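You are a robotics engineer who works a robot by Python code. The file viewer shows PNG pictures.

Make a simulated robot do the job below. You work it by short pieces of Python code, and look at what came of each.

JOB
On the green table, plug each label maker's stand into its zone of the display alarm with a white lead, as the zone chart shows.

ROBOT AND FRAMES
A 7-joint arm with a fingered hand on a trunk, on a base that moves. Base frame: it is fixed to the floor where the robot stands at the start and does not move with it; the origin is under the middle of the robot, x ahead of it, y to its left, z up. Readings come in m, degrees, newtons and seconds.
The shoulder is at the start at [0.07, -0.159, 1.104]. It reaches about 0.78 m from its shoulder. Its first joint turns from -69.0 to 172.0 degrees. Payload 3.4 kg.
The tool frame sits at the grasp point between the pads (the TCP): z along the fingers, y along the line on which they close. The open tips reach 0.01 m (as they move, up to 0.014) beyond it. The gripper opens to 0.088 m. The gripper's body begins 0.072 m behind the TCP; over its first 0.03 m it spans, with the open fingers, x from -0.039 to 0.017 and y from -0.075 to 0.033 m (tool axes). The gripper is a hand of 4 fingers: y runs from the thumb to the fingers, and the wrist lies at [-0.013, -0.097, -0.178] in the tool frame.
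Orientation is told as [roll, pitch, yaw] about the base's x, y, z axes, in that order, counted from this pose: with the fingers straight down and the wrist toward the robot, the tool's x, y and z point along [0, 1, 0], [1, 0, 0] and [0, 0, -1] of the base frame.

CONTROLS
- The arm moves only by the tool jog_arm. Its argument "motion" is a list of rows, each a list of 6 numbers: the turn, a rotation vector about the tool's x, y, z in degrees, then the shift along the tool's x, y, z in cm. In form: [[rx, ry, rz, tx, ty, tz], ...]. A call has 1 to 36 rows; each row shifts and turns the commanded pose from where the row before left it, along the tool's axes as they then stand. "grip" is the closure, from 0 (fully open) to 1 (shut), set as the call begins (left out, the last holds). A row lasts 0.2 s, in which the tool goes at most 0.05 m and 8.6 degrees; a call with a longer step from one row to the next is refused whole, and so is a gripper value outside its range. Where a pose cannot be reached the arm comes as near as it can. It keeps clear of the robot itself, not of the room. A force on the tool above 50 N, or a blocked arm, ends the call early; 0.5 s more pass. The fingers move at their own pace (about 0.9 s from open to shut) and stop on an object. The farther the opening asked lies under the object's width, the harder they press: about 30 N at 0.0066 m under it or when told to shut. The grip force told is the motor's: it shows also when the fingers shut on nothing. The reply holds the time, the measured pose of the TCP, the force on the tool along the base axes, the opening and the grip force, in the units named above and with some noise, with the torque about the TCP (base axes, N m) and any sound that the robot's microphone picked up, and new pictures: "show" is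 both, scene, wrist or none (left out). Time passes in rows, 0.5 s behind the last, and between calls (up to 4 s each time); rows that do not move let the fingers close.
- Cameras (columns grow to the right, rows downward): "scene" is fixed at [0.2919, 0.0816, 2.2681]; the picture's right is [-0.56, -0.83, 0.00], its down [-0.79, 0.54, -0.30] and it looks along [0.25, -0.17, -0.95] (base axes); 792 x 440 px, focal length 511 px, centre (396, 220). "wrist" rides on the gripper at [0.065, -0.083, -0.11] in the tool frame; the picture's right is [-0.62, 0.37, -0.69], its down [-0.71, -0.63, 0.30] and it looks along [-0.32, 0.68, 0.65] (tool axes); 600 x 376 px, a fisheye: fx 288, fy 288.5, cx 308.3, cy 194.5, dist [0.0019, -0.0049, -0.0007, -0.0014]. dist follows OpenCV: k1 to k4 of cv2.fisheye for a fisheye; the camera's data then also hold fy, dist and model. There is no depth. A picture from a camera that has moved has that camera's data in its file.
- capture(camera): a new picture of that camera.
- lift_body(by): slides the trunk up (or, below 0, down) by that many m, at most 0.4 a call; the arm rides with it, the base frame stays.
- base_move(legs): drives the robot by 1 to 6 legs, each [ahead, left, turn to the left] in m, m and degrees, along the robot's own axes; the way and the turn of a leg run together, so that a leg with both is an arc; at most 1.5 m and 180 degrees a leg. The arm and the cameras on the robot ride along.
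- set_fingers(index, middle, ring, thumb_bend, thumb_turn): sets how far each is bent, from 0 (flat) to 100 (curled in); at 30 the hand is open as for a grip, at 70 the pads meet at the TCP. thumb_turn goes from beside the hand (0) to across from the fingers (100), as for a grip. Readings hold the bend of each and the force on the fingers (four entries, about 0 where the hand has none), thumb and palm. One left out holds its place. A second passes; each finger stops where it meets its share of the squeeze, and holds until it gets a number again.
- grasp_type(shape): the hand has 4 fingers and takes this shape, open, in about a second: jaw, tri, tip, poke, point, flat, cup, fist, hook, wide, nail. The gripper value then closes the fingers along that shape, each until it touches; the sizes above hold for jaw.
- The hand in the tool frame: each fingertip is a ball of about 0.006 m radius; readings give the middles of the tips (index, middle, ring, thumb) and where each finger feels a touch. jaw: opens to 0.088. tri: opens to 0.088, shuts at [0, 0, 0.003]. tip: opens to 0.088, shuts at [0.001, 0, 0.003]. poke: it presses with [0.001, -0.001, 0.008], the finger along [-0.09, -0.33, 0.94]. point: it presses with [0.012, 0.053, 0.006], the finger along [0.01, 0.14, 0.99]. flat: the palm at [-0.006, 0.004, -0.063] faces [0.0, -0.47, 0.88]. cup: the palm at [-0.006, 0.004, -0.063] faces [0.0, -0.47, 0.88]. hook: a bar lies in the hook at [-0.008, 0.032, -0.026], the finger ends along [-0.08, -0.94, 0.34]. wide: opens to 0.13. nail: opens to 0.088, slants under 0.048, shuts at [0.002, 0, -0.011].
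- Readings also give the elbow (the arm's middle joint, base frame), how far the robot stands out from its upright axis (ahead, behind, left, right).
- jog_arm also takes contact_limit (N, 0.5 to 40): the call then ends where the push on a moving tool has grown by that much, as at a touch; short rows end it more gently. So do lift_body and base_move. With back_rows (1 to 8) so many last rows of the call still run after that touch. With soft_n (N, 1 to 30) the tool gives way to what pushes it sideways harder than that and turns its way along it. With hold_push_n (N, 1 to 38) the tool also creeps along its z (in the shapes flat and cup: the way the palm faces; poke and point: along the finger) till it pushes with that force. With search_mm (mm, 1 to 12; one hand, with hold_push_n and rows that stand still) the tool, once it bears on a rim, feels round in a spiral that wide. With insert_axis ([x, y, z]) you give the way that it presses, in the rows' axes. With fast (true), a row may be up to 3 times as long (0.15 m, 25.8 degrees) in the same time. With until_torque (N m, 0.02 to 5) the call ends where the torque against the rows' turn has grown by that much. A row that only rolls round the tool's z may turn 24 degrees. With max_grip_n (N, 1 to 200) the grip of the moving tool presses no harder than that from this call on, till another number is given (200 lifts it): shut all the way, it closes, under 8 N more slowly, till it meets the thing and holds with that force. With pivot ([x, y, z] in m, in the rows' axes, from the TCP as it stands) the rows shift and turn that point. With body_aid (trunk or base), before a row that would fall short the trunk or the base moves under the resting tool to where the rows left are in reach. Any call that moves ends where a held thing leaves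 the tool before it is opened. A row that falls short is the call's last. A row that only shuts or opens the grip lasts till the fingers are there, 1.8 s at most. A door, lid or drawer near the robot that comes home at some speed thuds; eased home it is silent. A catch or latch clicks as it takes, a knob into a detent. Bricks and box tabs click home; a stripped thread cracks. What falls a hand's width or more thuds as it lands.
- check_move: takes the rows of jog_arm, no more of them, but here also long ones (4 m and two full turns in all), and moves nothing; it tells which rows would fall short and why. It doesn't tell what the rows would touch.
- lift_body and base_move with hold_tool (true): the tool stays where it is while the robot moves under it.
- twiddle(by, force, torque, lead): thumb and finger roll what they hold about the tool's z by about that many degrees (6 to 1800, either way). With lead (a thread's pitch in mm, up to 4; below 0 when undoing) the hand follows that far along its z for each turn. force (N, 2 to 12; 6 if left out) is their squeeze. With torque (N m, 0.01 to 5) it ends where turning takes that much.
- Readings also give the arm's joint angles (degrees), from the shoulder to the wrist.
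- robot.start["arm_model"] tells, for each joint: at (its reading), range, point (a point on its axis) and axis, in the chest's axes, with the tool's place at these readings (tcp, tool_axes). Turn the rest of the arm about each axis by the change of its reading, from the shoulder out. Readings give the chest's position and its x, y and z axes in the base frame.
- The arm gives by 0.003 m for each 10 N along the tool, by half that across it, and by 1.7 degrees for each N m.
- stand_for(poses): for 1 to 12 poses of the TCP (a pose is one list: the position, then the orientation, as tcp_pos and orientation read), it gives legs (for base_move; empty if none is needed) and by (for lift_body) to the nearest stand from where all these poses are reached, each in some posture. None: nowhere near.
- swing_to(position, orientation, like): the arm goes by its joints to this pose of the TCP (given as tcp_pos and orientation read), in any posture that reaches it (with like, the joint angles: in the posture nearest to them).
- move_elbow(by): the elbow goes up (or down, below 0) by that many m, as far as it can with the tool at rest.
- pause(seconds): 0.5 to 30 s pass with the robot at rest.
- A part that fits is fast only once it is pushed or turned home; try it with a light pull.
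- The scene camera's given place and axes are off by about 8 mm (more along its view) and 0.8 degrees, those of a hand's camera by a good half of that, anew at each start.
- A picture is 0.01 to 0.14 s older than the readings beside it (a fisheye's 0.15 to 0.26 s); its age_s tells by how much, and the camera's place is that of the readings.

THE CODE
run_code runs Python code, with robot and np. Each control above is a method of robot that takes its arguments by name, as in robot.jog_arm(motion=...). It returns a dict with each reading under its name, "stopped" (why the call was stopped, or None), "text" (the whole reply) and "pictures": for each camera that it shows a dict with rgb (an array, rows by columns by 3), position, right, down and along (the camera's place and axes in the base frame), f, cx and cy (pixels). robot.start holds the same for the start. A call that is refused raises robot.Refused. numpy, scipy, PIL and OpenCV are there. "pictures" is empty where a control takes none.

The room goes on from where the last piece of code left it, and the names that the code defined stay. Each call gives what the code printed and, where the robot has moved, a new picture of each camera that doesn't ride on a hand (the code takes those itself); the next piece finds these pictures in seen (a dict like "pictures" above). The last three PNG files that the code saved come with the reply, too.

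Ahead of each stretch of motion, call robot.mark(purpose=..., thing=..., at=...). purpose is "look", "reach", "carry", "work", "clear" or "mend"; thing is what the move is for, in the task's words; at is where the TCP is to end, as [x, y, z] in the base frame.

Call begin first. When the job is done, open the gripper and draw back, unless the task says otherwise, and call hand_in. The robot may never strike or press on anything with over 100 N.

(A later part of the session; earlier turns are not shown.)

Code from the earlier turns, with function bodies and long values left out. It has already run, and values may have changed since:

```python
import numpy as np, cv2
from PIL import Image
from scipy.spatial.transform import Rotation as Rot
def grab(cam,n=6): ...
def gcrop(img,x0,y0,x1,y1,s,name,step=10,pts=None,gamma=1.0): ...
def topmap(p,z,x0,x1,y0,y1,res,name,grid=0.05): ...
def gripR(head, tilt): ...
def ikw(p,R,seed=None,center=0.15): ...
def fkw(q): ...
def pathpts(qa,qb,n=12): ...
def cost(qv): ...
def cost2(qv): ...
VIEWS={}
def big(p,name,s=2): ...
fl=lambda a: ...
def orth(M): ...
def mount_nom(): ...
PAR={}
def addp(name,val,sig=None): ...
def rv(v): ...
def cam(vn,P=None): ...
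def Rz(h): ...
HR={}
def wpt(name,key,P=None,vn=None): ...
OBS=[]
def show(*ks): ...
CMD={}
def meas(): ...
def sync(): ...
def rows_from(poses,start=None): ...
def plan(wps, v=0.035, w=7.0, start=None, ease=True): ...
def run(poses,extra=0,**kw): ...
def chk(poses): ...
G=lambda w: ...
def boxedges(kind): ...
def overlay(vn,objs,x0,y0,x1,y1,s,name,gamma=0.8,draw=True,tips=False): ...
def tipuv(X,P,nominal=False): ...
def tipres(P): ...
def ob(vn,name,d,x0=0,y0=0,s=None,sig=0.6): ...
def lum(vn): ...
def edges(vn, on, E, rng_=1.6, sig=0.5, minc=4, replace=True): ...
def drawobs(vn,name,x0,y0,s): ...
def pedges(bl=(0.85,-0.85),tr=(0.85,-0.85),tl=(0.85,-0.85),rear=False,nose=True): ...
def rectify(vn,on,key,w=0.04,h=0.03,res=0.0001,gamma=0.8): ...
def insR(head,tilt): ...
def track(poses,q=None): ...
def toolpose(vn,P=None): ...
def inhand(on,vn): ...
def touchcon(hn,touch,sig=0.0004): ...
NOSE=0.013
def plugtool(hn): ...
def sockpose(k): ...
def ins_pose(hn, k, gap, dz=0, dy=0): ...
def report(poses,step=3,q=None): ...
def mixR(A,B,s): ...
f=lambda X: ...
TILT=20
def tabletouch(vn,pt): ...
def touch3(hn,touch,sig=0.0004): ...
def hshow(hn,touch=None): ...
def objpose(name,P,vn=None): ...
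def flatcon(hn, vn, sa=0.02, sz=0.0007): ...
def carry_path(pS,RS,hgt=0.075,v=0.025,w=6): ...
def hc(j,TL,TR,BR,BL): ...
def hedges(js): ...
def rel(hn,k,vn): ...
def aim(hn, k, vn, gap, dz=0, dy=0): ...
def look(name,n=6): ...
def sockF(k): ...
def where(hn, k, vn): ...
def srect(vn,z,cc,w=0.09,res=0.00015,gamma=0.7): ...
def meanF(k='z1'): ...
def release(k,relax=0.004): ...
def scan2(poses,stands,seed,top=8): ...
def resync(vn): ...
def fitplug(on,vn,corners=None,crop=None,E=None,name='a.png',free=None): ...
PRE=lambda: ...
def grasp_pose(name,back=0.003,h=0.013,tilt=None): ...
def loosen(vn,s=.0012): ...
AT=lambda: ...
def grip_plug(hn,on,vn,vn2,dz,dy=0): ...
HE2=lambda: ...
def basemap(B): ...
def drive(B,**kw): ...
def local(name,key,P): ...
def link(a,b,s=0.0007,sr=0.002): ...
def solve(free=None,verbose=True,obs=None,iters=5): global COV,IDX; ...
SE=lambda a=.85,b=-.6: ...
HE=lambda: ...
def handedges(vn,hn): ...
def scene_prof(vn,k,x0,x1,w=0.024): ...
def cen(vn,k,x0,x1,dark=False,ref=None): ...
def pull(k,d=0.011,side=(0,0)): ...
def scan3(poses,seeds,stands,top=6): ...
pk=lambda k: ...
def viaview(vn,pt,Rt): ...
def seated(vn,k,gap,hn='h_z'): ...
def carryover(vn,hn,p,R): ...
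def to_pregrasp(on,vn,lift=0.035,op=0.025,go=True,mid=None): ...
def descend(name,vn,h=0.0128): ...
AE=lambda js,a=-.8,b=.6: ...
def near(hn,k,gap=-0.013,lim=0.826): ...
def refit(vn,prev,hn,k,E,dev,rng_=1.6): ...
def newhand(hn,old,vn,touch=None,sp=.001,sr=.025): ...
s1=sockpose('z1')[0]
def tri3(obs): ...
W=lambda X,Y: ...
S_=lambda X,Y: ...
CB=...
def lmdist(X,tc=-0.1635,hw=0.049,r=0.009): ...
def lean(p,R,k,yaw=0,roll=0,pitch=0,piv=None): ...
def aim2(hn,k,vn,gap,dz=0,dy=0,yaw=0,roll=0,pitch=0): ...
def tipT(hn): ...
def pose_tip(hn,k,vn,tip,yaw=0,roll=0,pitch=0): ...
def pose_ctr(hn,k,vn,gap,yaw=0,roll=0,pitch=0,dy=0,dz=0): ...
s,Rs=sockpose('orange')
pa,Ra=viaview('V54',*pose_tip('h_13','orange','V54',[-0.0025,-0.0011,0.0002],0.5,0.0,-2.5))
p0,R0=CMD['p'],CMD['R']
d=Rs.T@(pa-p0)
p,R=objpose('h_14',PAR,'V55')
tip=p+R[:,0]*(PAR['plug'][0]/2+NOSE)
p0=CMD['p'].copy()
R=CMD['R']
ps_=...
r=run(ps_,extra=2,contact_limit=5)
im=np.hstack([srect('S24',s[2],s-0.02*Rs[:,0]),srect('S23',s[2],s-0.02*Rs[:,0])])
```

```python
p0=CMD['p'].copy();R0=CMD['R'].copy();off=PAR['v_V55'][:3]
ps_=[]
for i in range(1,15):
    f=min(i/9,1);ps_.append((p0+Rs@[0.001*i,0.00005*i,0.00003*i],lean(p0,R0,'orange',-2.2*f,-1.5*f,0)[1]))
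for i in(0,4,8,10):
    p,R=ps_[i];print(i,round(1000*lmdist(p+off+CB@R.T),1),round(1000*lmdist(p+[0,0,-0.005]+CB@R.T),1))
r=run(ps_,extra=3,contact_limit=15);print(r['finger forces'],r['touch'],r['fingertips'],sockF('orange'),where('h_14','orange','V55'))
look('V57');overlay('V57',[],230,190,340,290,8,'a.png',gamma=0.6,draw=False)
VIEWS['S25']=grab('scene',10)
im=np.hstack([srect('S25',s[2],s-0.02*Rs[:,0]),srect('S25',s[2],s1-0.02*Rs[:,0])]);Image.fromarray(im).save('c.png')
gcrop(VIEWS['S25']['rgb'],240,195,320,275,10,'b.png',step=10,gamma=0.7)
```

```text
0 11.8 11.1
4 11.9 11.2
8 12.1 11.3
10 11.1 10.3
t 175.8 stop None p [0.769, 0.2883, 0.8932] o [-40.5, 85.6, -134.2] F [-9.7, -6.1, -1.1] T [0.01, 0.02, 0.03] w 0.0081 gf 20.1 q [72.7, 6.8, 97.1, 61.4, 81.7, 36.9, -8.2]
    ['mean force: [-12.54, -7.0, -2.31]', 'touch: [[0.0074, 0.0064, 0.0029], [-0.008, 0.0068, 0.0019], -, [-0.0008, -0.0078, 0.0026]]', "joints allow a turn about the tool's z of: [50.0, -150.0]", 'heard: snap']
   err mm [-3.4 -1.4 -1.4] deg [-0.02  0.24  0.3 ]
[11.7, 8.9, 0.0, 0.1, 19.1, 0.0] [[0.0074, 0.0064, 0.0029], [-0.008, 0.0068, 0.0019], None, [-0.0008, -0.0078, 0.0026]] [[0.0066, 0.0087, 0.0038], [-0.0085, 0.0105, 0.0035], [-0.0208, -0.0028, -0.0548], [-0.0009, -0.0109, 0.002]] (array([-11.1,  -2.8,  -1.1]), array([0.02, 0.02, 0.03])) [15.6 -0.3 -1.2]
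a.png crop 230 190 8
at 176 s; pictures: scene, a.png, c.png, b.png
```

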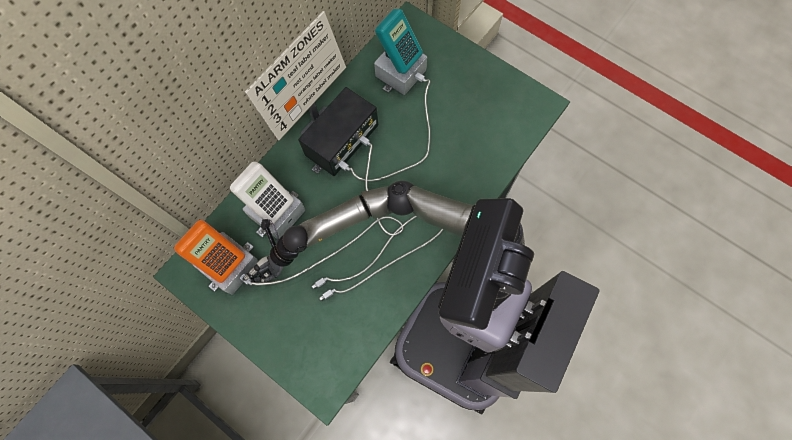

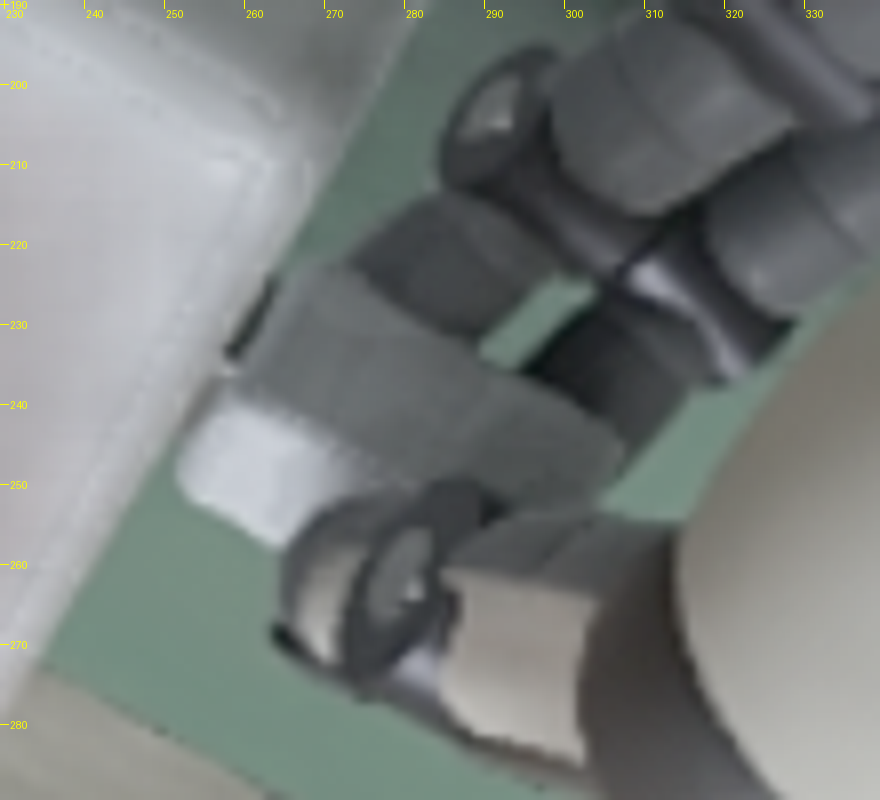

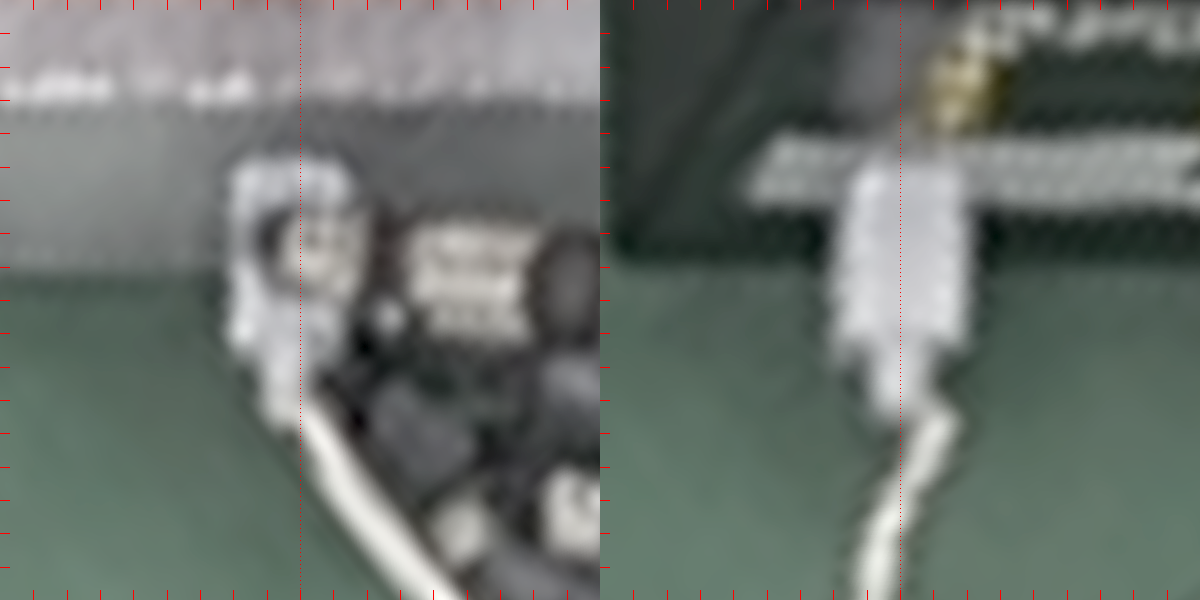

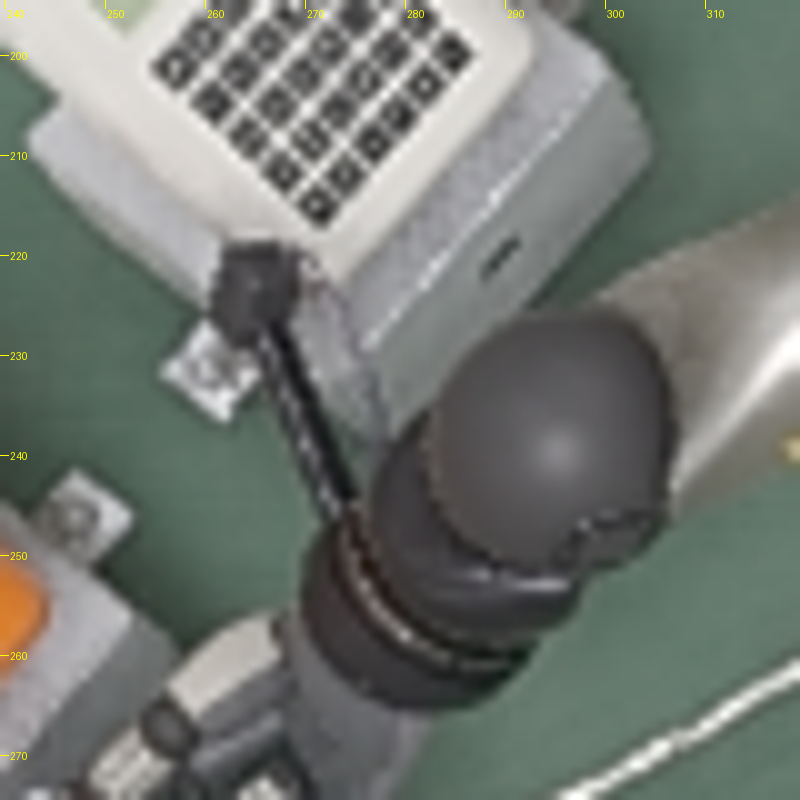

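```python
r=pull('orange',0.009,(-0.001,-0.0008));print(where('h_14','orange','V55'))
look('V58');overlay('V58',[],230,190,340,290,8,'a.png',gamma=0.6,draw=False)
p0=CMD['p']+Rs[:,0]*0.001;R0=CMD['R']
rel_=[(p0,R0)]*3+[(p0+Rs@d,lean(p0,R0,'orange',y,ro)[1]) for d,y,ro in(([-.002,-.004,0],-0.5,-0.3),([-.006,-.012,.0005],-2,-1),([-.011,-.019,.004],-3.5,-2.5),([-.016,-.024,.016],-4.5,-5),([-.022,-.028,.034],-5,-8))]
for p,R in rel_[2:]: print(round(1000*lmdist(p+[0,0,-0.005]+CB@R.T),1))
```

```text
t 177.2 stop None p [0.7668, 0.2859, 0.8949] o [-39.4, 85.8, -133.4] F [2.1, 2.6, -0.2] T [-0.02, -0.05, 0.01] w 0.008 gf 19.7 q [73.0, 7.7, 96.3, 63.6, 79.9, 36.5, -5.4]
    ['mean force: [0.7, 1.32, -0.27]', 'touch: [[0.0082, 0.0056, 0.0032], [-0.0083, 0.0059, 0.0013], -, [0.0016, -0.0079, 0.0021]]', "joints allow a turn about the tool's z of: [60.0, -160.0]"]
   err mm [ 2.6 -0.   1.1] deg [0.07 0.04 0.  ]
[10.8, 7.6, 0.0, 0.0, 18.4, 0.0] [ 1.08  1.04 -0.27]
[12.7 -2.1  0.6]
a.png crop 230 190 8
12.4
13.0
16.6
23.8
37.8
56.2
at 177 s; pictures: scene, a.png
```

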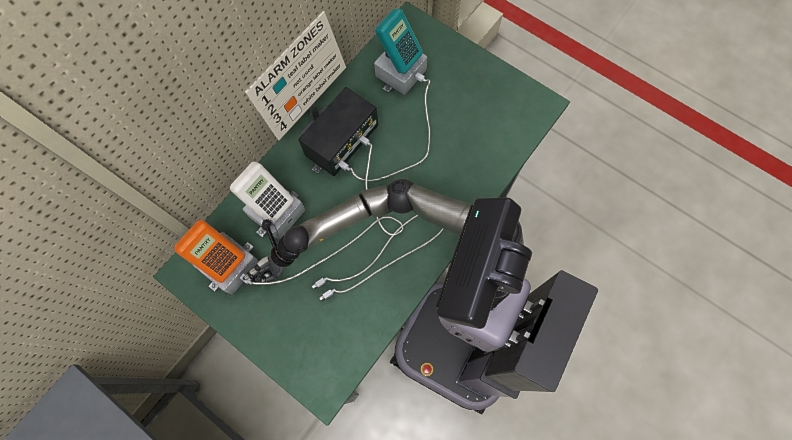

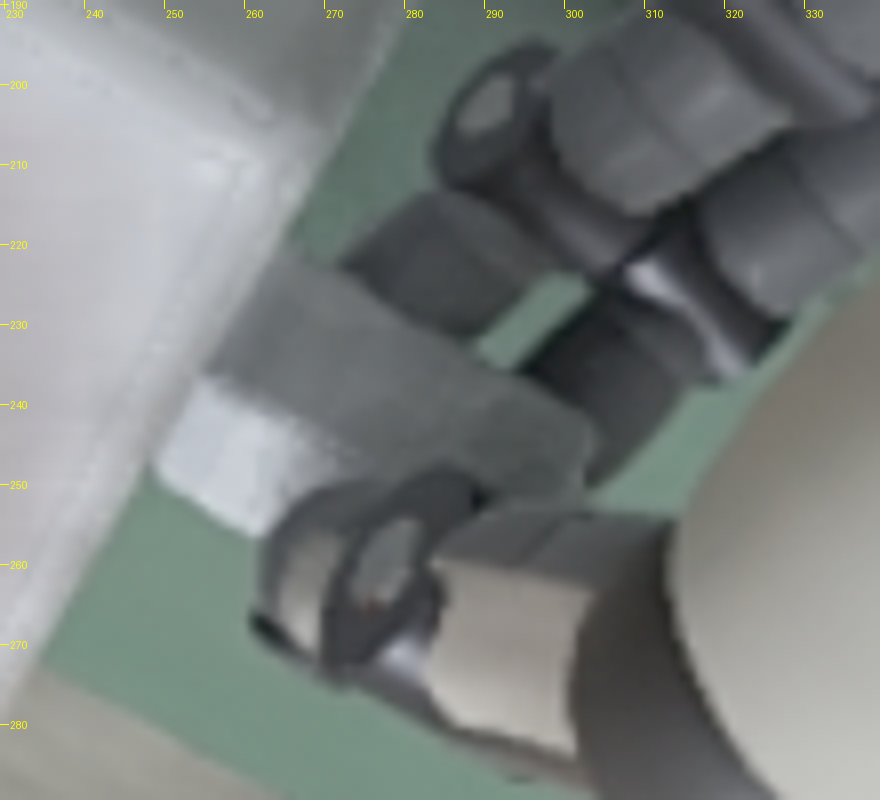

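```python
robot.mark(purpose='clear',thing="seated plug in the orange label maker's stand",at=fl(rel_[-1][0]))
r=run(rel_,extra=1,grip=G(0.026));print(r['finger forces'])
look('V59');resync('V59');big(VIEWS['V59'],'a.png')
VIEWS['S26']=grab('scene',10)
topmap(cam('S26'),0.853,0.5,0.9,-0.32,0.33,0.0006,'b.png')
```

```text
t 180.9 stop None p [0.754, 0.2518, 0.9289] o [3.2, 79.3, -96.2] F [0.5, -0.3, -0.4] T [0.02, -0.02, -0.02] w 0.0249 gf 0.1 q [79.9, 13.4, 94.1, 79.2, 68.5, 48.8, 16.3]
    ["joints allow a turn about the tool's z of: [190.0, -290.0]"]
   err mm [ 1.  -1.   1.1] deg [ 0.   -0.17 -0.12]
[0.0, 0.1, 0.0, 0.0, 0.1, 0.0]
at 181 s; pictures: scene, a.png, b.png
```

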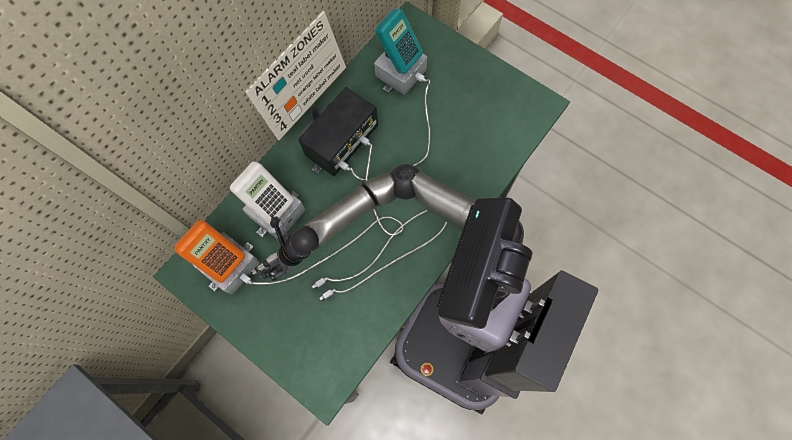

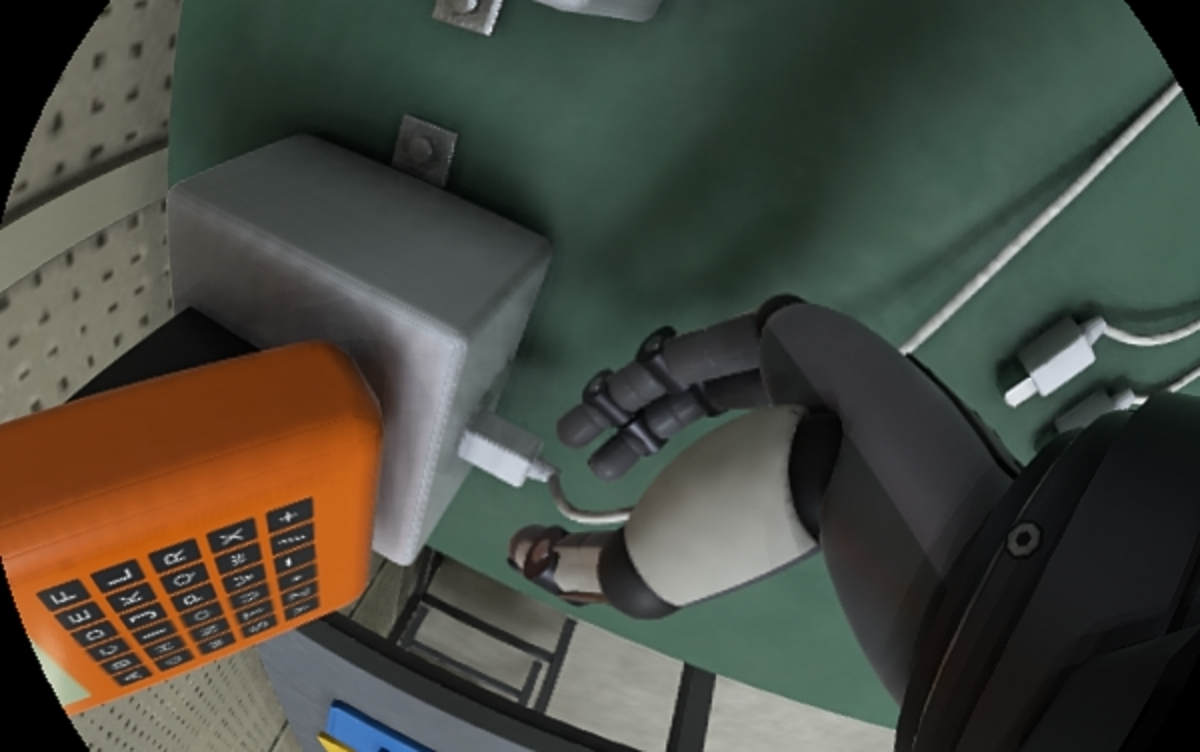

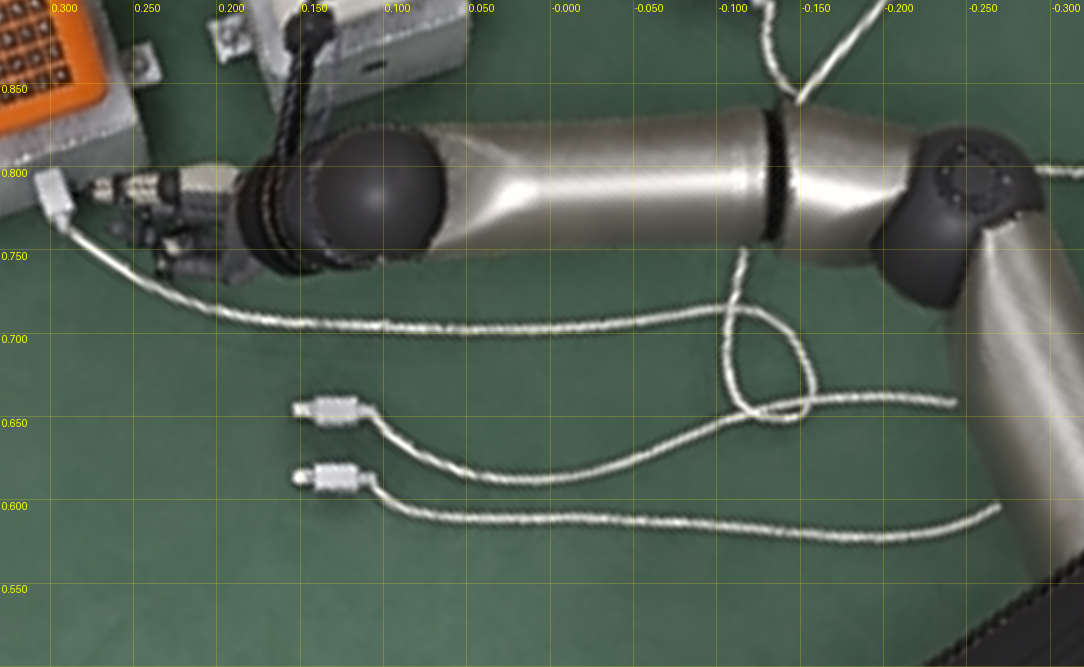

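```python
addp('A1b',PAR['A1'].copy(),[.02,.02,.3])
pg,Rg=grasp_pose('A1b');pp=pg+[0,0,0.045]-0.008*Rg[:,0]*[1,1,0];p0,R0=CMD['p'],CMD['R']
mid=[(p0+np.array([-0.028,-0.02,0.018]),mixR(R0,Rg,0.15)),(p0+(pp-p0)*0.7+[-0.005,0,0.035],mixR(R0,Rg,0.68))]
ps_=to_pregrasp('A1b','V60',go=False,mid=mid)
print([round(1000*lmdist(p+[0,0,-0.005]+CB@R.T)) for p,R in ps_])
```

```text
0 [0.7487 0.2504 0.9315] n0.789 t0.003 hand zmin 0.056 nmax 0.801 [82. 14. 92. 81. 70. 49. 16.] 0.0 elb [ 0.7  -0.19  1.07]
4 [0.7131 0.2187 0.9474] n0.746 t-0.016 hand zmin 0.086 nmax 0.759 [93. 16. 84. 91. 73. 57.  4.] 0.0 elb [ 0.71 -0.2   1.12]
8 [0.6914 0.1825 0.9488] n0.714 t-0.044 hand zmin 0.106 nmax 0.736 [103.  16.  77. 100.  74.  64. -10.] 0.0 elb [ 0.7  -0.21  1.17]
12 [0.6716 0.1481 0.9464] n0.684 t-0.070 hand zmin 0.122 nmax 0.716 [112.  14.  70. 108.  72.  69. -22.] 0.0 elb [ 0.69 -0.2   1.2 ]
16 [0.6533 0.1185 0.9119] n0.658 t-0.093 hand zmin 0.102 nmax 0.689 [116.   8.  62. 115.  64.  73. -28.] 0.0 elb [ 0.68 -0.18  1.22]
17 [0.6517 0.1158 0.908 ] n0.655 t-0.095 hand zmin 0.099 nmax 0.687 [116.   8.  61. 116.  63.  73. -29.] 0.0 elb [ 0.67 -0.18  1.22]
20 every row is in reach
fingertips at the last pose, as now bent (base frame): [[0.671, 0.13, 0.863], [0.671, 0.116, 0.858], [0.645, 0.087, 0.9], [0.632, 0.124, 0.861]]
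[64, 81, 100, 115, 130, 144, 158, 172, 186, 200, 213, 226, 238, 247, 255, 263, 269, 272]
at 181 s; pictures: scene
```

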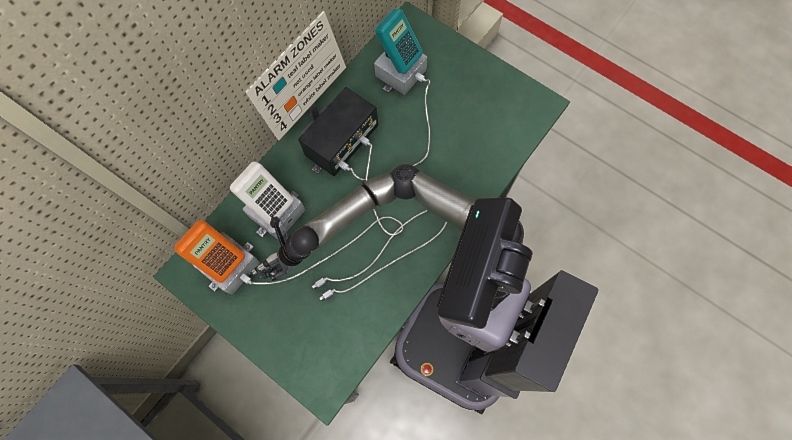

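```python
ps_=to_pregrasp('A1b','V60',op=0.0235,go='nearer plug of the third white lead',mid=mid)
```

```text
0 [0.7487 0.2504 0.9315] n0.789 t0.003 hand zmin 0.056 nmax 0.801 [82. 14. 92. 81. 70. 49. 16.] 0.0 elb [ 0.7  -0.19  1.07]
4 [0.7131 0.2187 0.9474] n0.746 t-0.016 hand zmin 0.086 nmax 0.759 [93. 16. 84. 91. 73. 57.  4.] 0.0 elb [ 0.71 -0.2   1.12]
8 [0.6914 0.1825 0.9488] n0.714 t-0.044 hand zmin 0.106 nmax 0.736 [103.  16.  77. 100.  74.  64. -10.] 0.0 elb [ 0.7  -0.21  1.17]
12 [0.6716 0.1481 0.9464] n0.684 t-0.070 hand zmin 0.122 nmax 0.716 [112.  14.  70. 108.  72.  69. -22.] 0.0 elb [ 0.69 -0.2   1.2 ]
16 [0.6533 0.1185 0.9119] n0.658 t-0.093 hand zmin 0.102 nmax 0.689 [116.   8.  62. 115.  64.  73. -28.] 0.0 elb [ 0.68 -0.18  1.22]
17 [0.6517 0.1158 0.908 ] n0.655 t-0.095 hand zmin 0.099 nmax 0.687 [116.   8.  61. 116.  63.  73. -29.] 0.0 elb [ 0.67 -0.18  1.22]
20 every row is in reach
fingertips at the last pose, as now bent (base frame): [[0.671, 0.13, 0.863], [0.671, 0.116, 0.858], [0.645, 0.087, 0.9], [0.632, 0.124, 0.861]]
t 185.2 stop None p [0.6516, 0.1159, 0.9088] o [19.9, 0.1, -1.4] F [0.4, 0.1, 0.6] T [0.03, -0.01, -0.02] w 0.0226 gf 0.1 q [107.0, 11.6, 69.0, 115.9, 57.8, 81.8, -33.9]
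    ['mean force: [-0.24, -0.29, -0.1]', "joints allow a turn about the tool's z of: [250.0, -280.0]"]
   err mm [-0.1  0.1  0.8] deg [-0.1   0.1  -0.11]
[[0.0082, 0.018, 0.0035], [-0.0065, 0.0179, 0.0027], [-0.0211, -0.0057, -0.0472], [0.0001, -0.0186, 0.0033]] [0.6913, -0.1893, 1.1801]
a.png crop 195 195 9
at 185 s; pictures: scene, a.png, b.png
```

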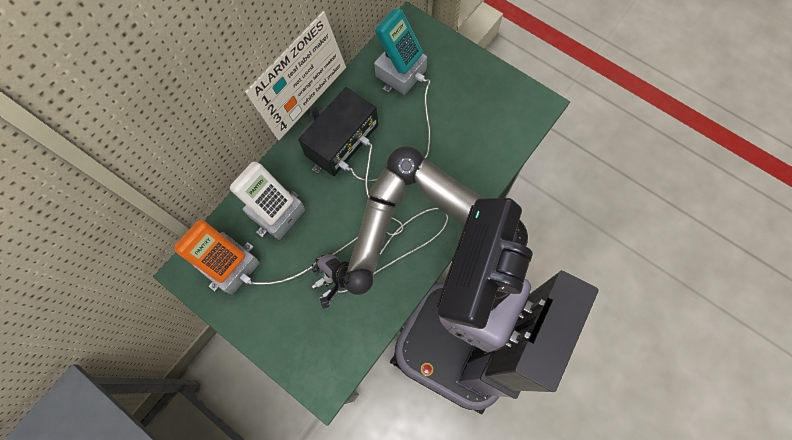

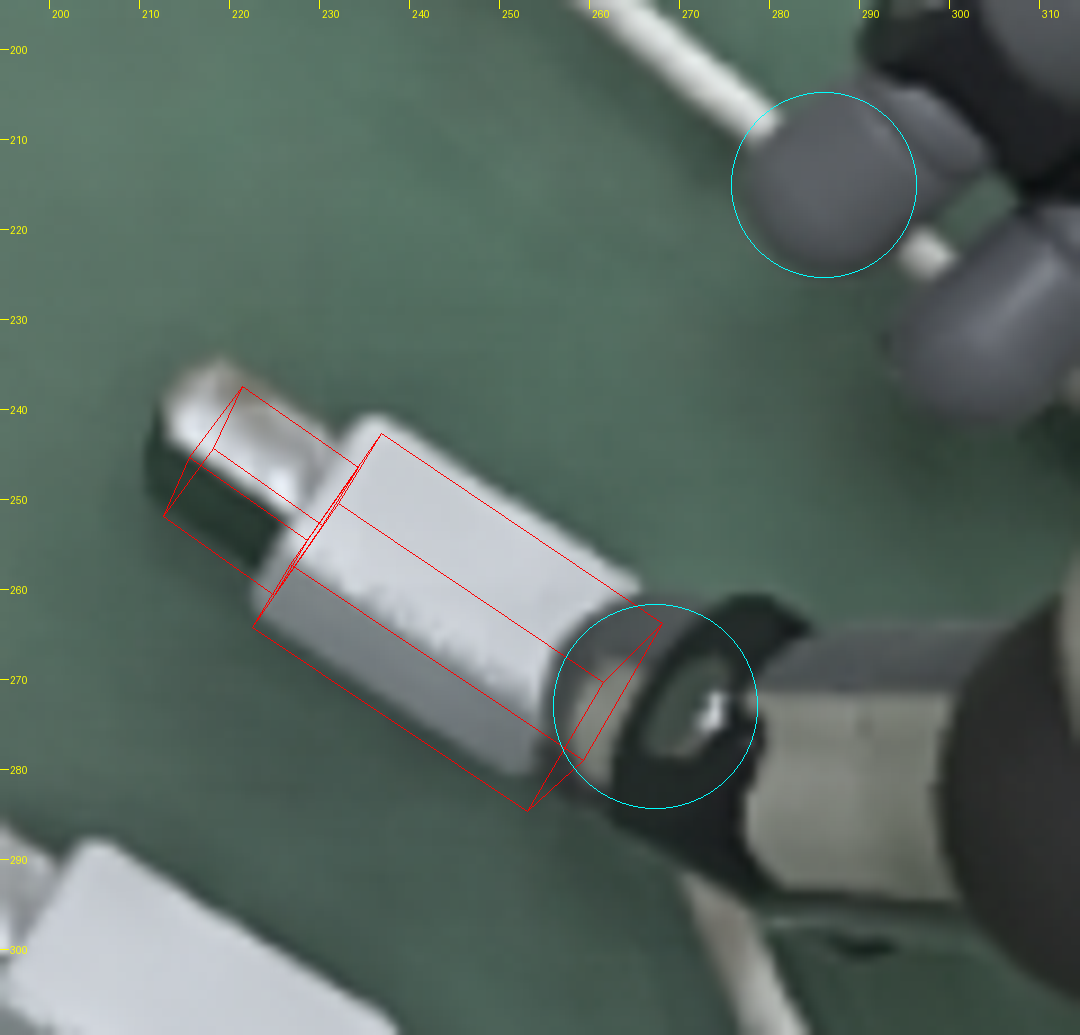

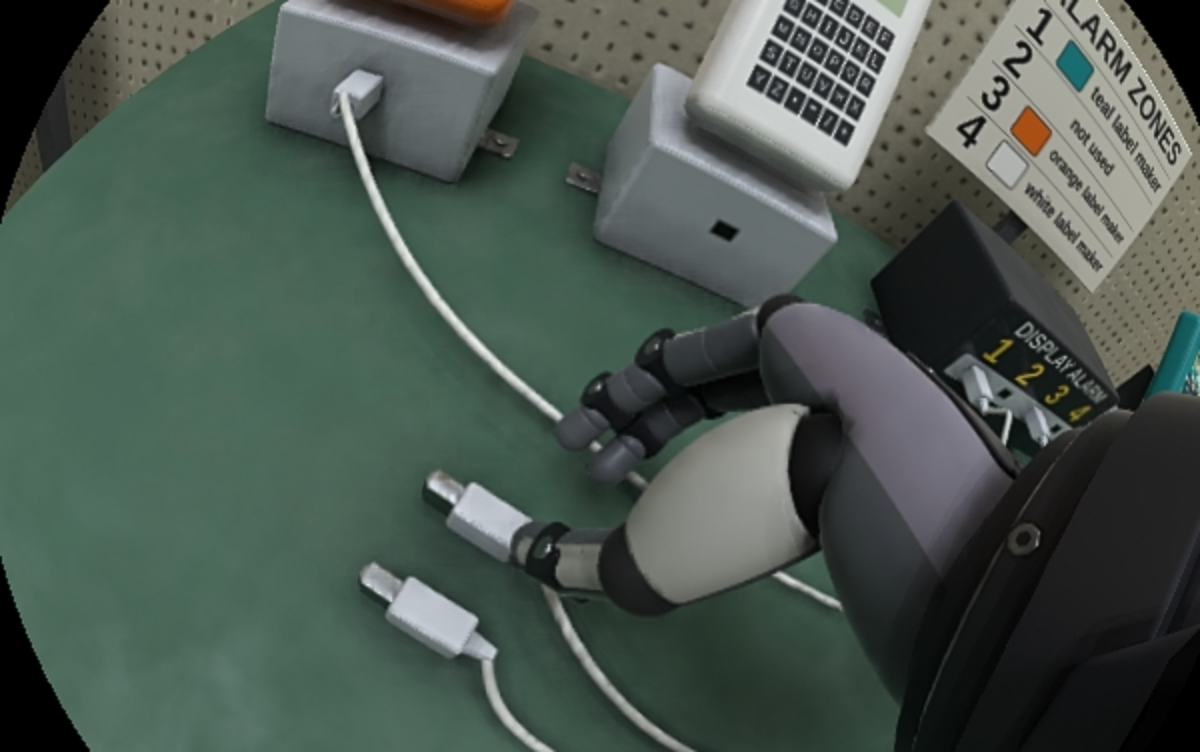

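```python
addp('v_V60',PAR['v_V48'].copy(),[.0012]*3+[.003]*3)
fitplug('A1b','V60',dict(FRT=(372,408),FLT=(283,553),FLB=(246,607),RRT=(645,583)),(195,195,9),PRE())
print(PAR['A1b'],np.degrees(PAR['A1b'][2]),PAR['v_V60'])
addp('A2b',PAR['A2'].copy(),[.02,.02,.3])
overlay('V60',['A2b'],170,270,260,345,10,'b.png')
```

```text
V60/A1b:0.6
a.png crop 189 217 9
[0.6522 0.1292 1.5762] 90.30758474052523 [-0.0002  0.0002 -0.0015 -0.0014  0.0042 -0.0003]
b.png crop 170 270 10
at 185 s; pictures: a.png, b.png
```

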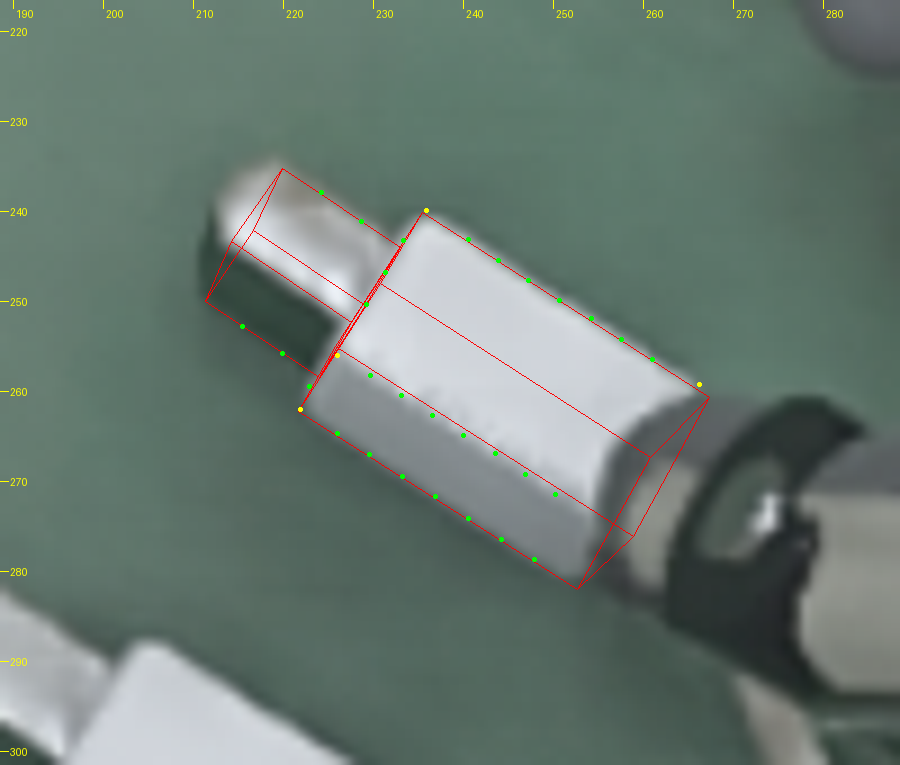

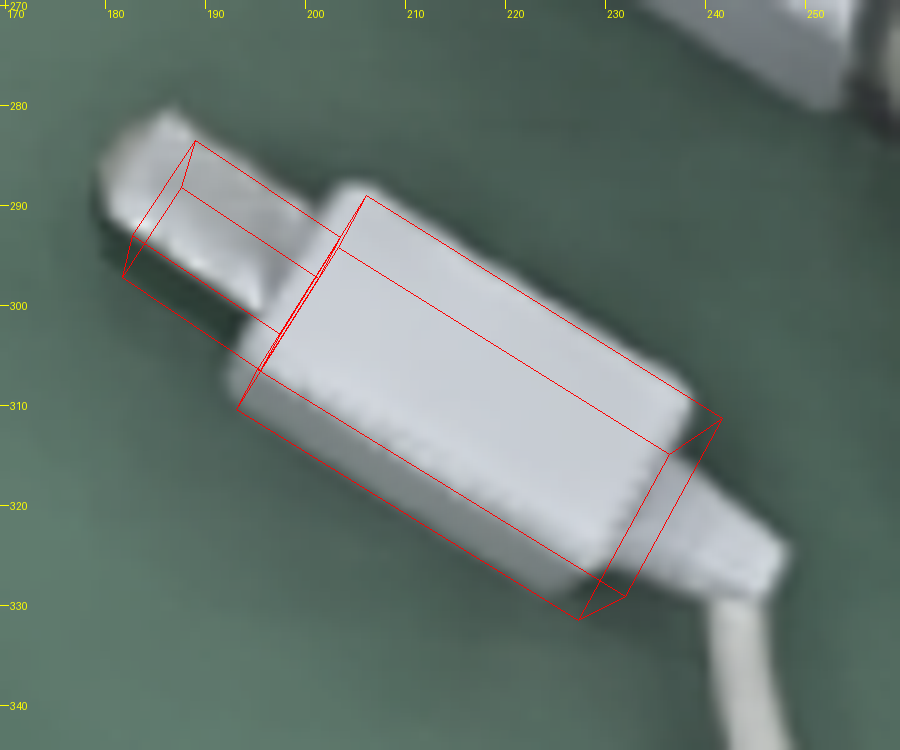

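```python
fitplug('A2b','V60',dict(FRT=(345,172),FLT=(238,352),FLB=(222,392),RRT=(698,390)),(170,270,10),PRE(),name='c.png',free=['A2b']);print(PAR['A2b'])
def descend2(name,vn,h=0.0128,dy=0.0015):
    pg,Rg=viaview(vn,*grasp_pose(name,h=h));pg=pg+dy*Rg[:,1];print(pg)
    ps_=plan([(pg+[0,0,0.018]-0.001*Rg[:,0]*[1,1,0],Rg),(pg+[0,0,0.005],Rg)],v=0.008,ease=False)+[(pg+[0,0,z],Rg) for z in(0.003,0.0015,0)]
    r=run(ps_,extra=1,contact_limit=3);print(r['finger forces'],r['fingertips']);return r
r=descend2('A1b','V60')
look('V61');resync('V61');addp('v_V61',PAR['v_V60'].copy(),[.002]*3+[.003]*3);loosen('V61',.002);link('V60','V61')
for it in range(3):
    edges('V61','A1b',AT(),rng_=2.5 if it==0 else 1.6);solve(['A1b','v_V60','v_V61'],verbose=it==2)
p,R=inhand('A1b','V61');print(p,np.degrees(Rot.from_matrix(gripR(0,TILT)@R).as_rotvec()),toolpose('V61')[0])
overlay('V61',['A1b'],205,170,345,320,7,'a.png',tips=True);drawobs('V61','a.png',205,170,7)
```

```text
V60/A2b:0.7
c.png crop 160 264 9
[0.6123 0.1293 1.5643]
[0.6539 0.1248 0.8643]
t 187.9 stop None p [0.6536, 0.1232, 0.8651] o [20.2, 0.0, 0.3] F [-1.4, -0.1, 0.5] T [0.0, 0.02, -0.01] w 0.0226 gf 0.1 q [102.5, 9.0, 64.1, 112.4, 51.5, 78.0, -31.9]
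    ["joints allow a turn about the tool's z of: [260.0, -270.0]"]
   err mm [-0.3 -1.6  0.8] deg [ 0.11  0.24 -0.03]
[0.0, 0.1, 0.1, 0.0, 0.0, 0.0] [[0.0082, 0.018, 0.0035], [-0.0065, 0.0179, 0.0027], [-0.0211, -0.0057, -0.0472], [0.0001, -0.0186, 0.0033]]
V60/A1b:0.7 V60/A2b:0.7 V61/A1b:1.4 lV60V61:0.5
[ 0.0027 -0.001   0.0072] [-0.1313  0.1211 -0.473 ] [0.6532 0.1242 0.8637]
a.png crop 205 170 7
at 188 s; pictures: scene, c.png, a.png
```

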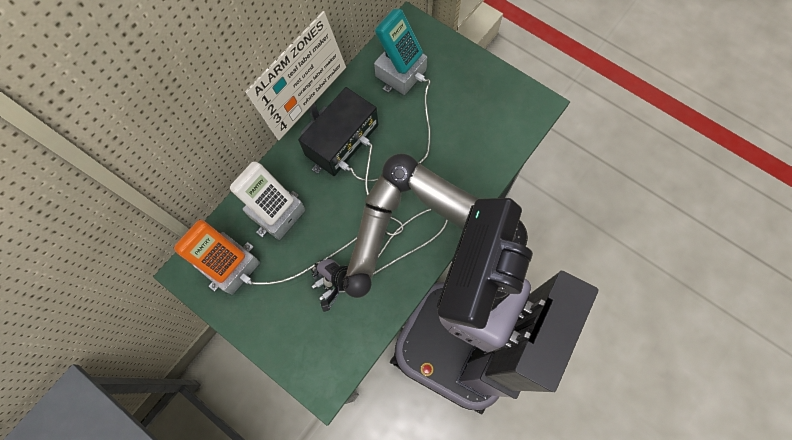

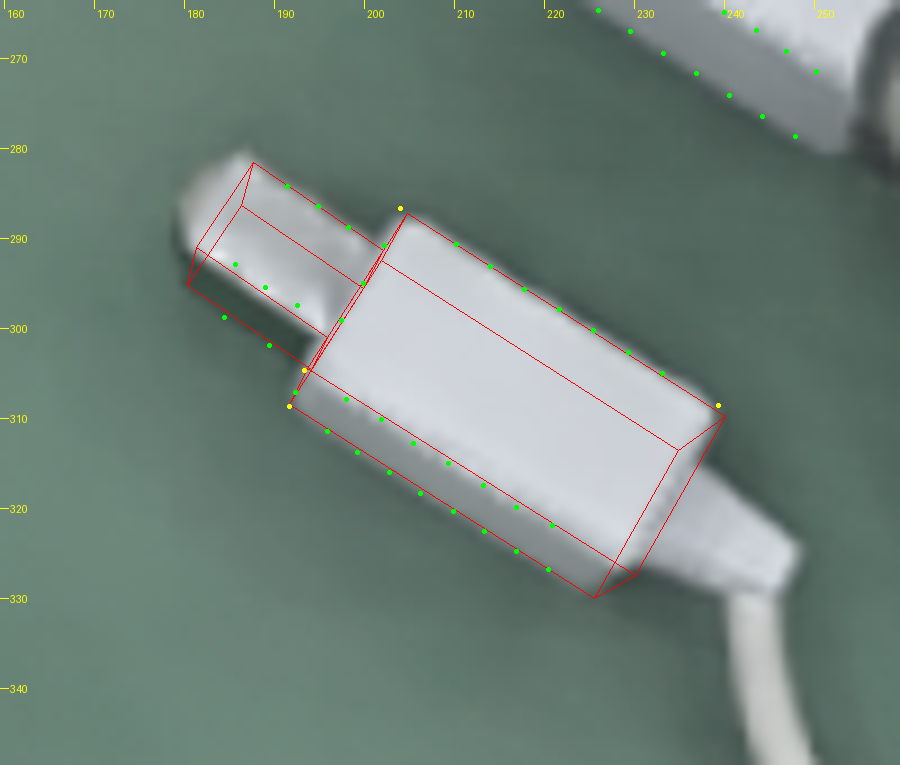

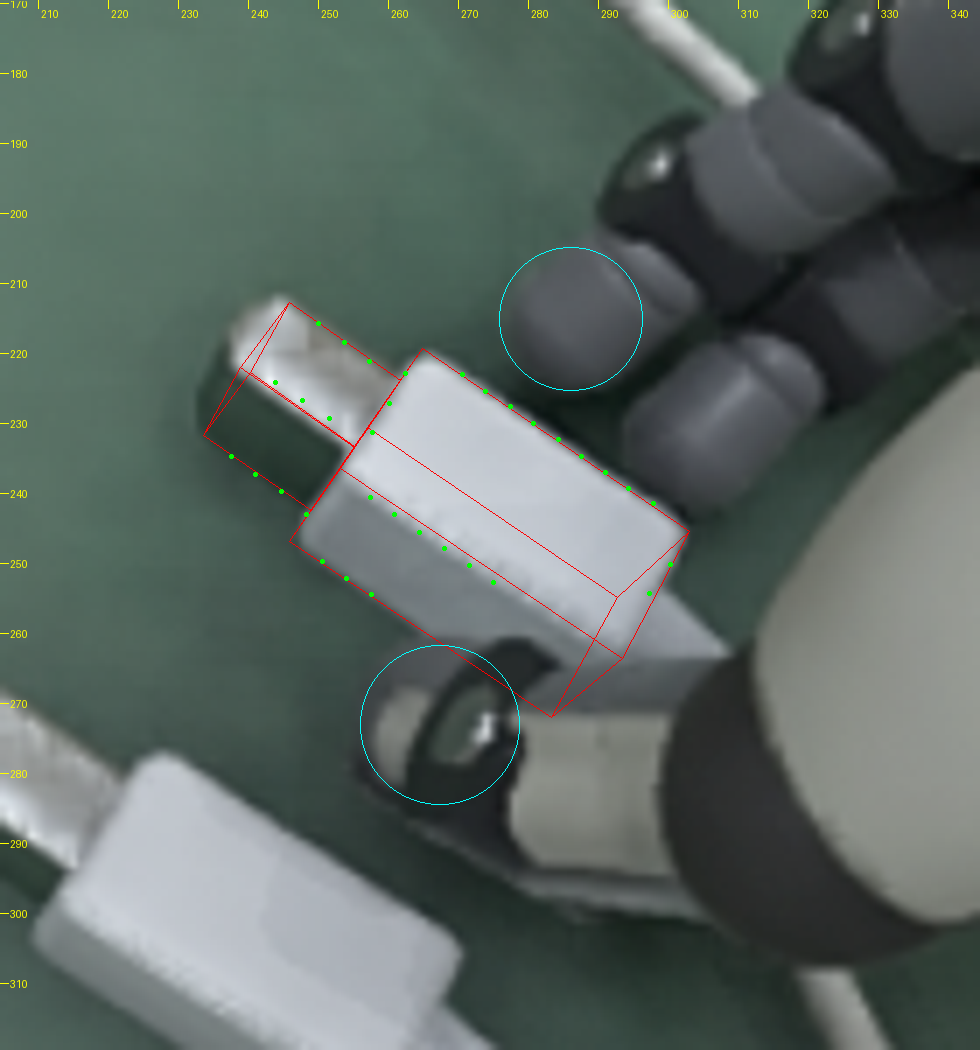

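```python
r=run([(CMD['p']+[0,0,-0.0015]+0.0003*CMD['R'][:,0]*[1,1,0],CMD['R']),(CMD['p']+[0,0,-0.0026]+0.0006*CMD['R'][:,0]*[1,1,0],CMD['R'])],extra=0,contact_limit=3);print(r['finger forces'])
r=run([],extra=5,grip=1.0,max_grip_n=20)
print(r['finger forces'],r['fingertips']);look('V62');resync('V62')
HR['h_15']=gripR(0,TILT).T.copy();addp('h_15',PAR['h_10'].copy(),[.004]*3+[.1]*3)
addp('v_V62',PAR['v_V61'].copy(),[.0012]*3+[.003]*3)
overlay('V62',['h_15'],225,180,335,290,10,'b.png',tips=True)
```

```text
t 188.6 stop None p [0.6538, 0.1243, 0.863] o [20.2, 0.0, 0.3] F [-0.2, -0.2, 1.8] T [-0.03, -0.03, 0.0] w 0.0227 gf 0.2 q [102.2, 8.8, 63.8, 112.3, 51.2, 78.0, -31.7]
    ['touch: [-, [-0.0115, 0.0157, 0.0097], -, -]', "joints allow a turn about the tool's z of: [260.0, -270.0]"]
   err mm [0.9 0.1 0.8] deg [ 0.02  0.01 -0.04]
[0.1, 1.9, 0.0, 0.1, 0.0, 0.1]
t 190.8 stop None p [0.6536, 0.1242, 0.8624] o [20.3, -0.1, 0.3] F [0.6, 1.5, 2.4] T [0.05, -0.05, 0.01] w 0.0069 gf 19.8 q [102.2, 8.8, 63.8, 112.2, 51.2, 77.9, -31.7]
    ['mean force: [0.77, 0.15, 2.78]', 'touch: [[0.0083, 0.0071, 0.0043], [-0.0084, 0.007, 0.0046], -, [0.0004, -0.0068, 0.0027]]', "joints allow a turn about the tool's z of: [260.0, -270.0]"]
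[10.3, 11.5, 0.0, 0.1, 19.2, 0.0] [[0.0077, 0.0094, 0.0038], [-0.0086, 0.0102, 0.0028], [-0.0211, -0.0047, -0.0539], [0.0, -0.0103, 0.003]]
b.png crop 225 180 10
at 191 s; pictures: scene, b.png
```

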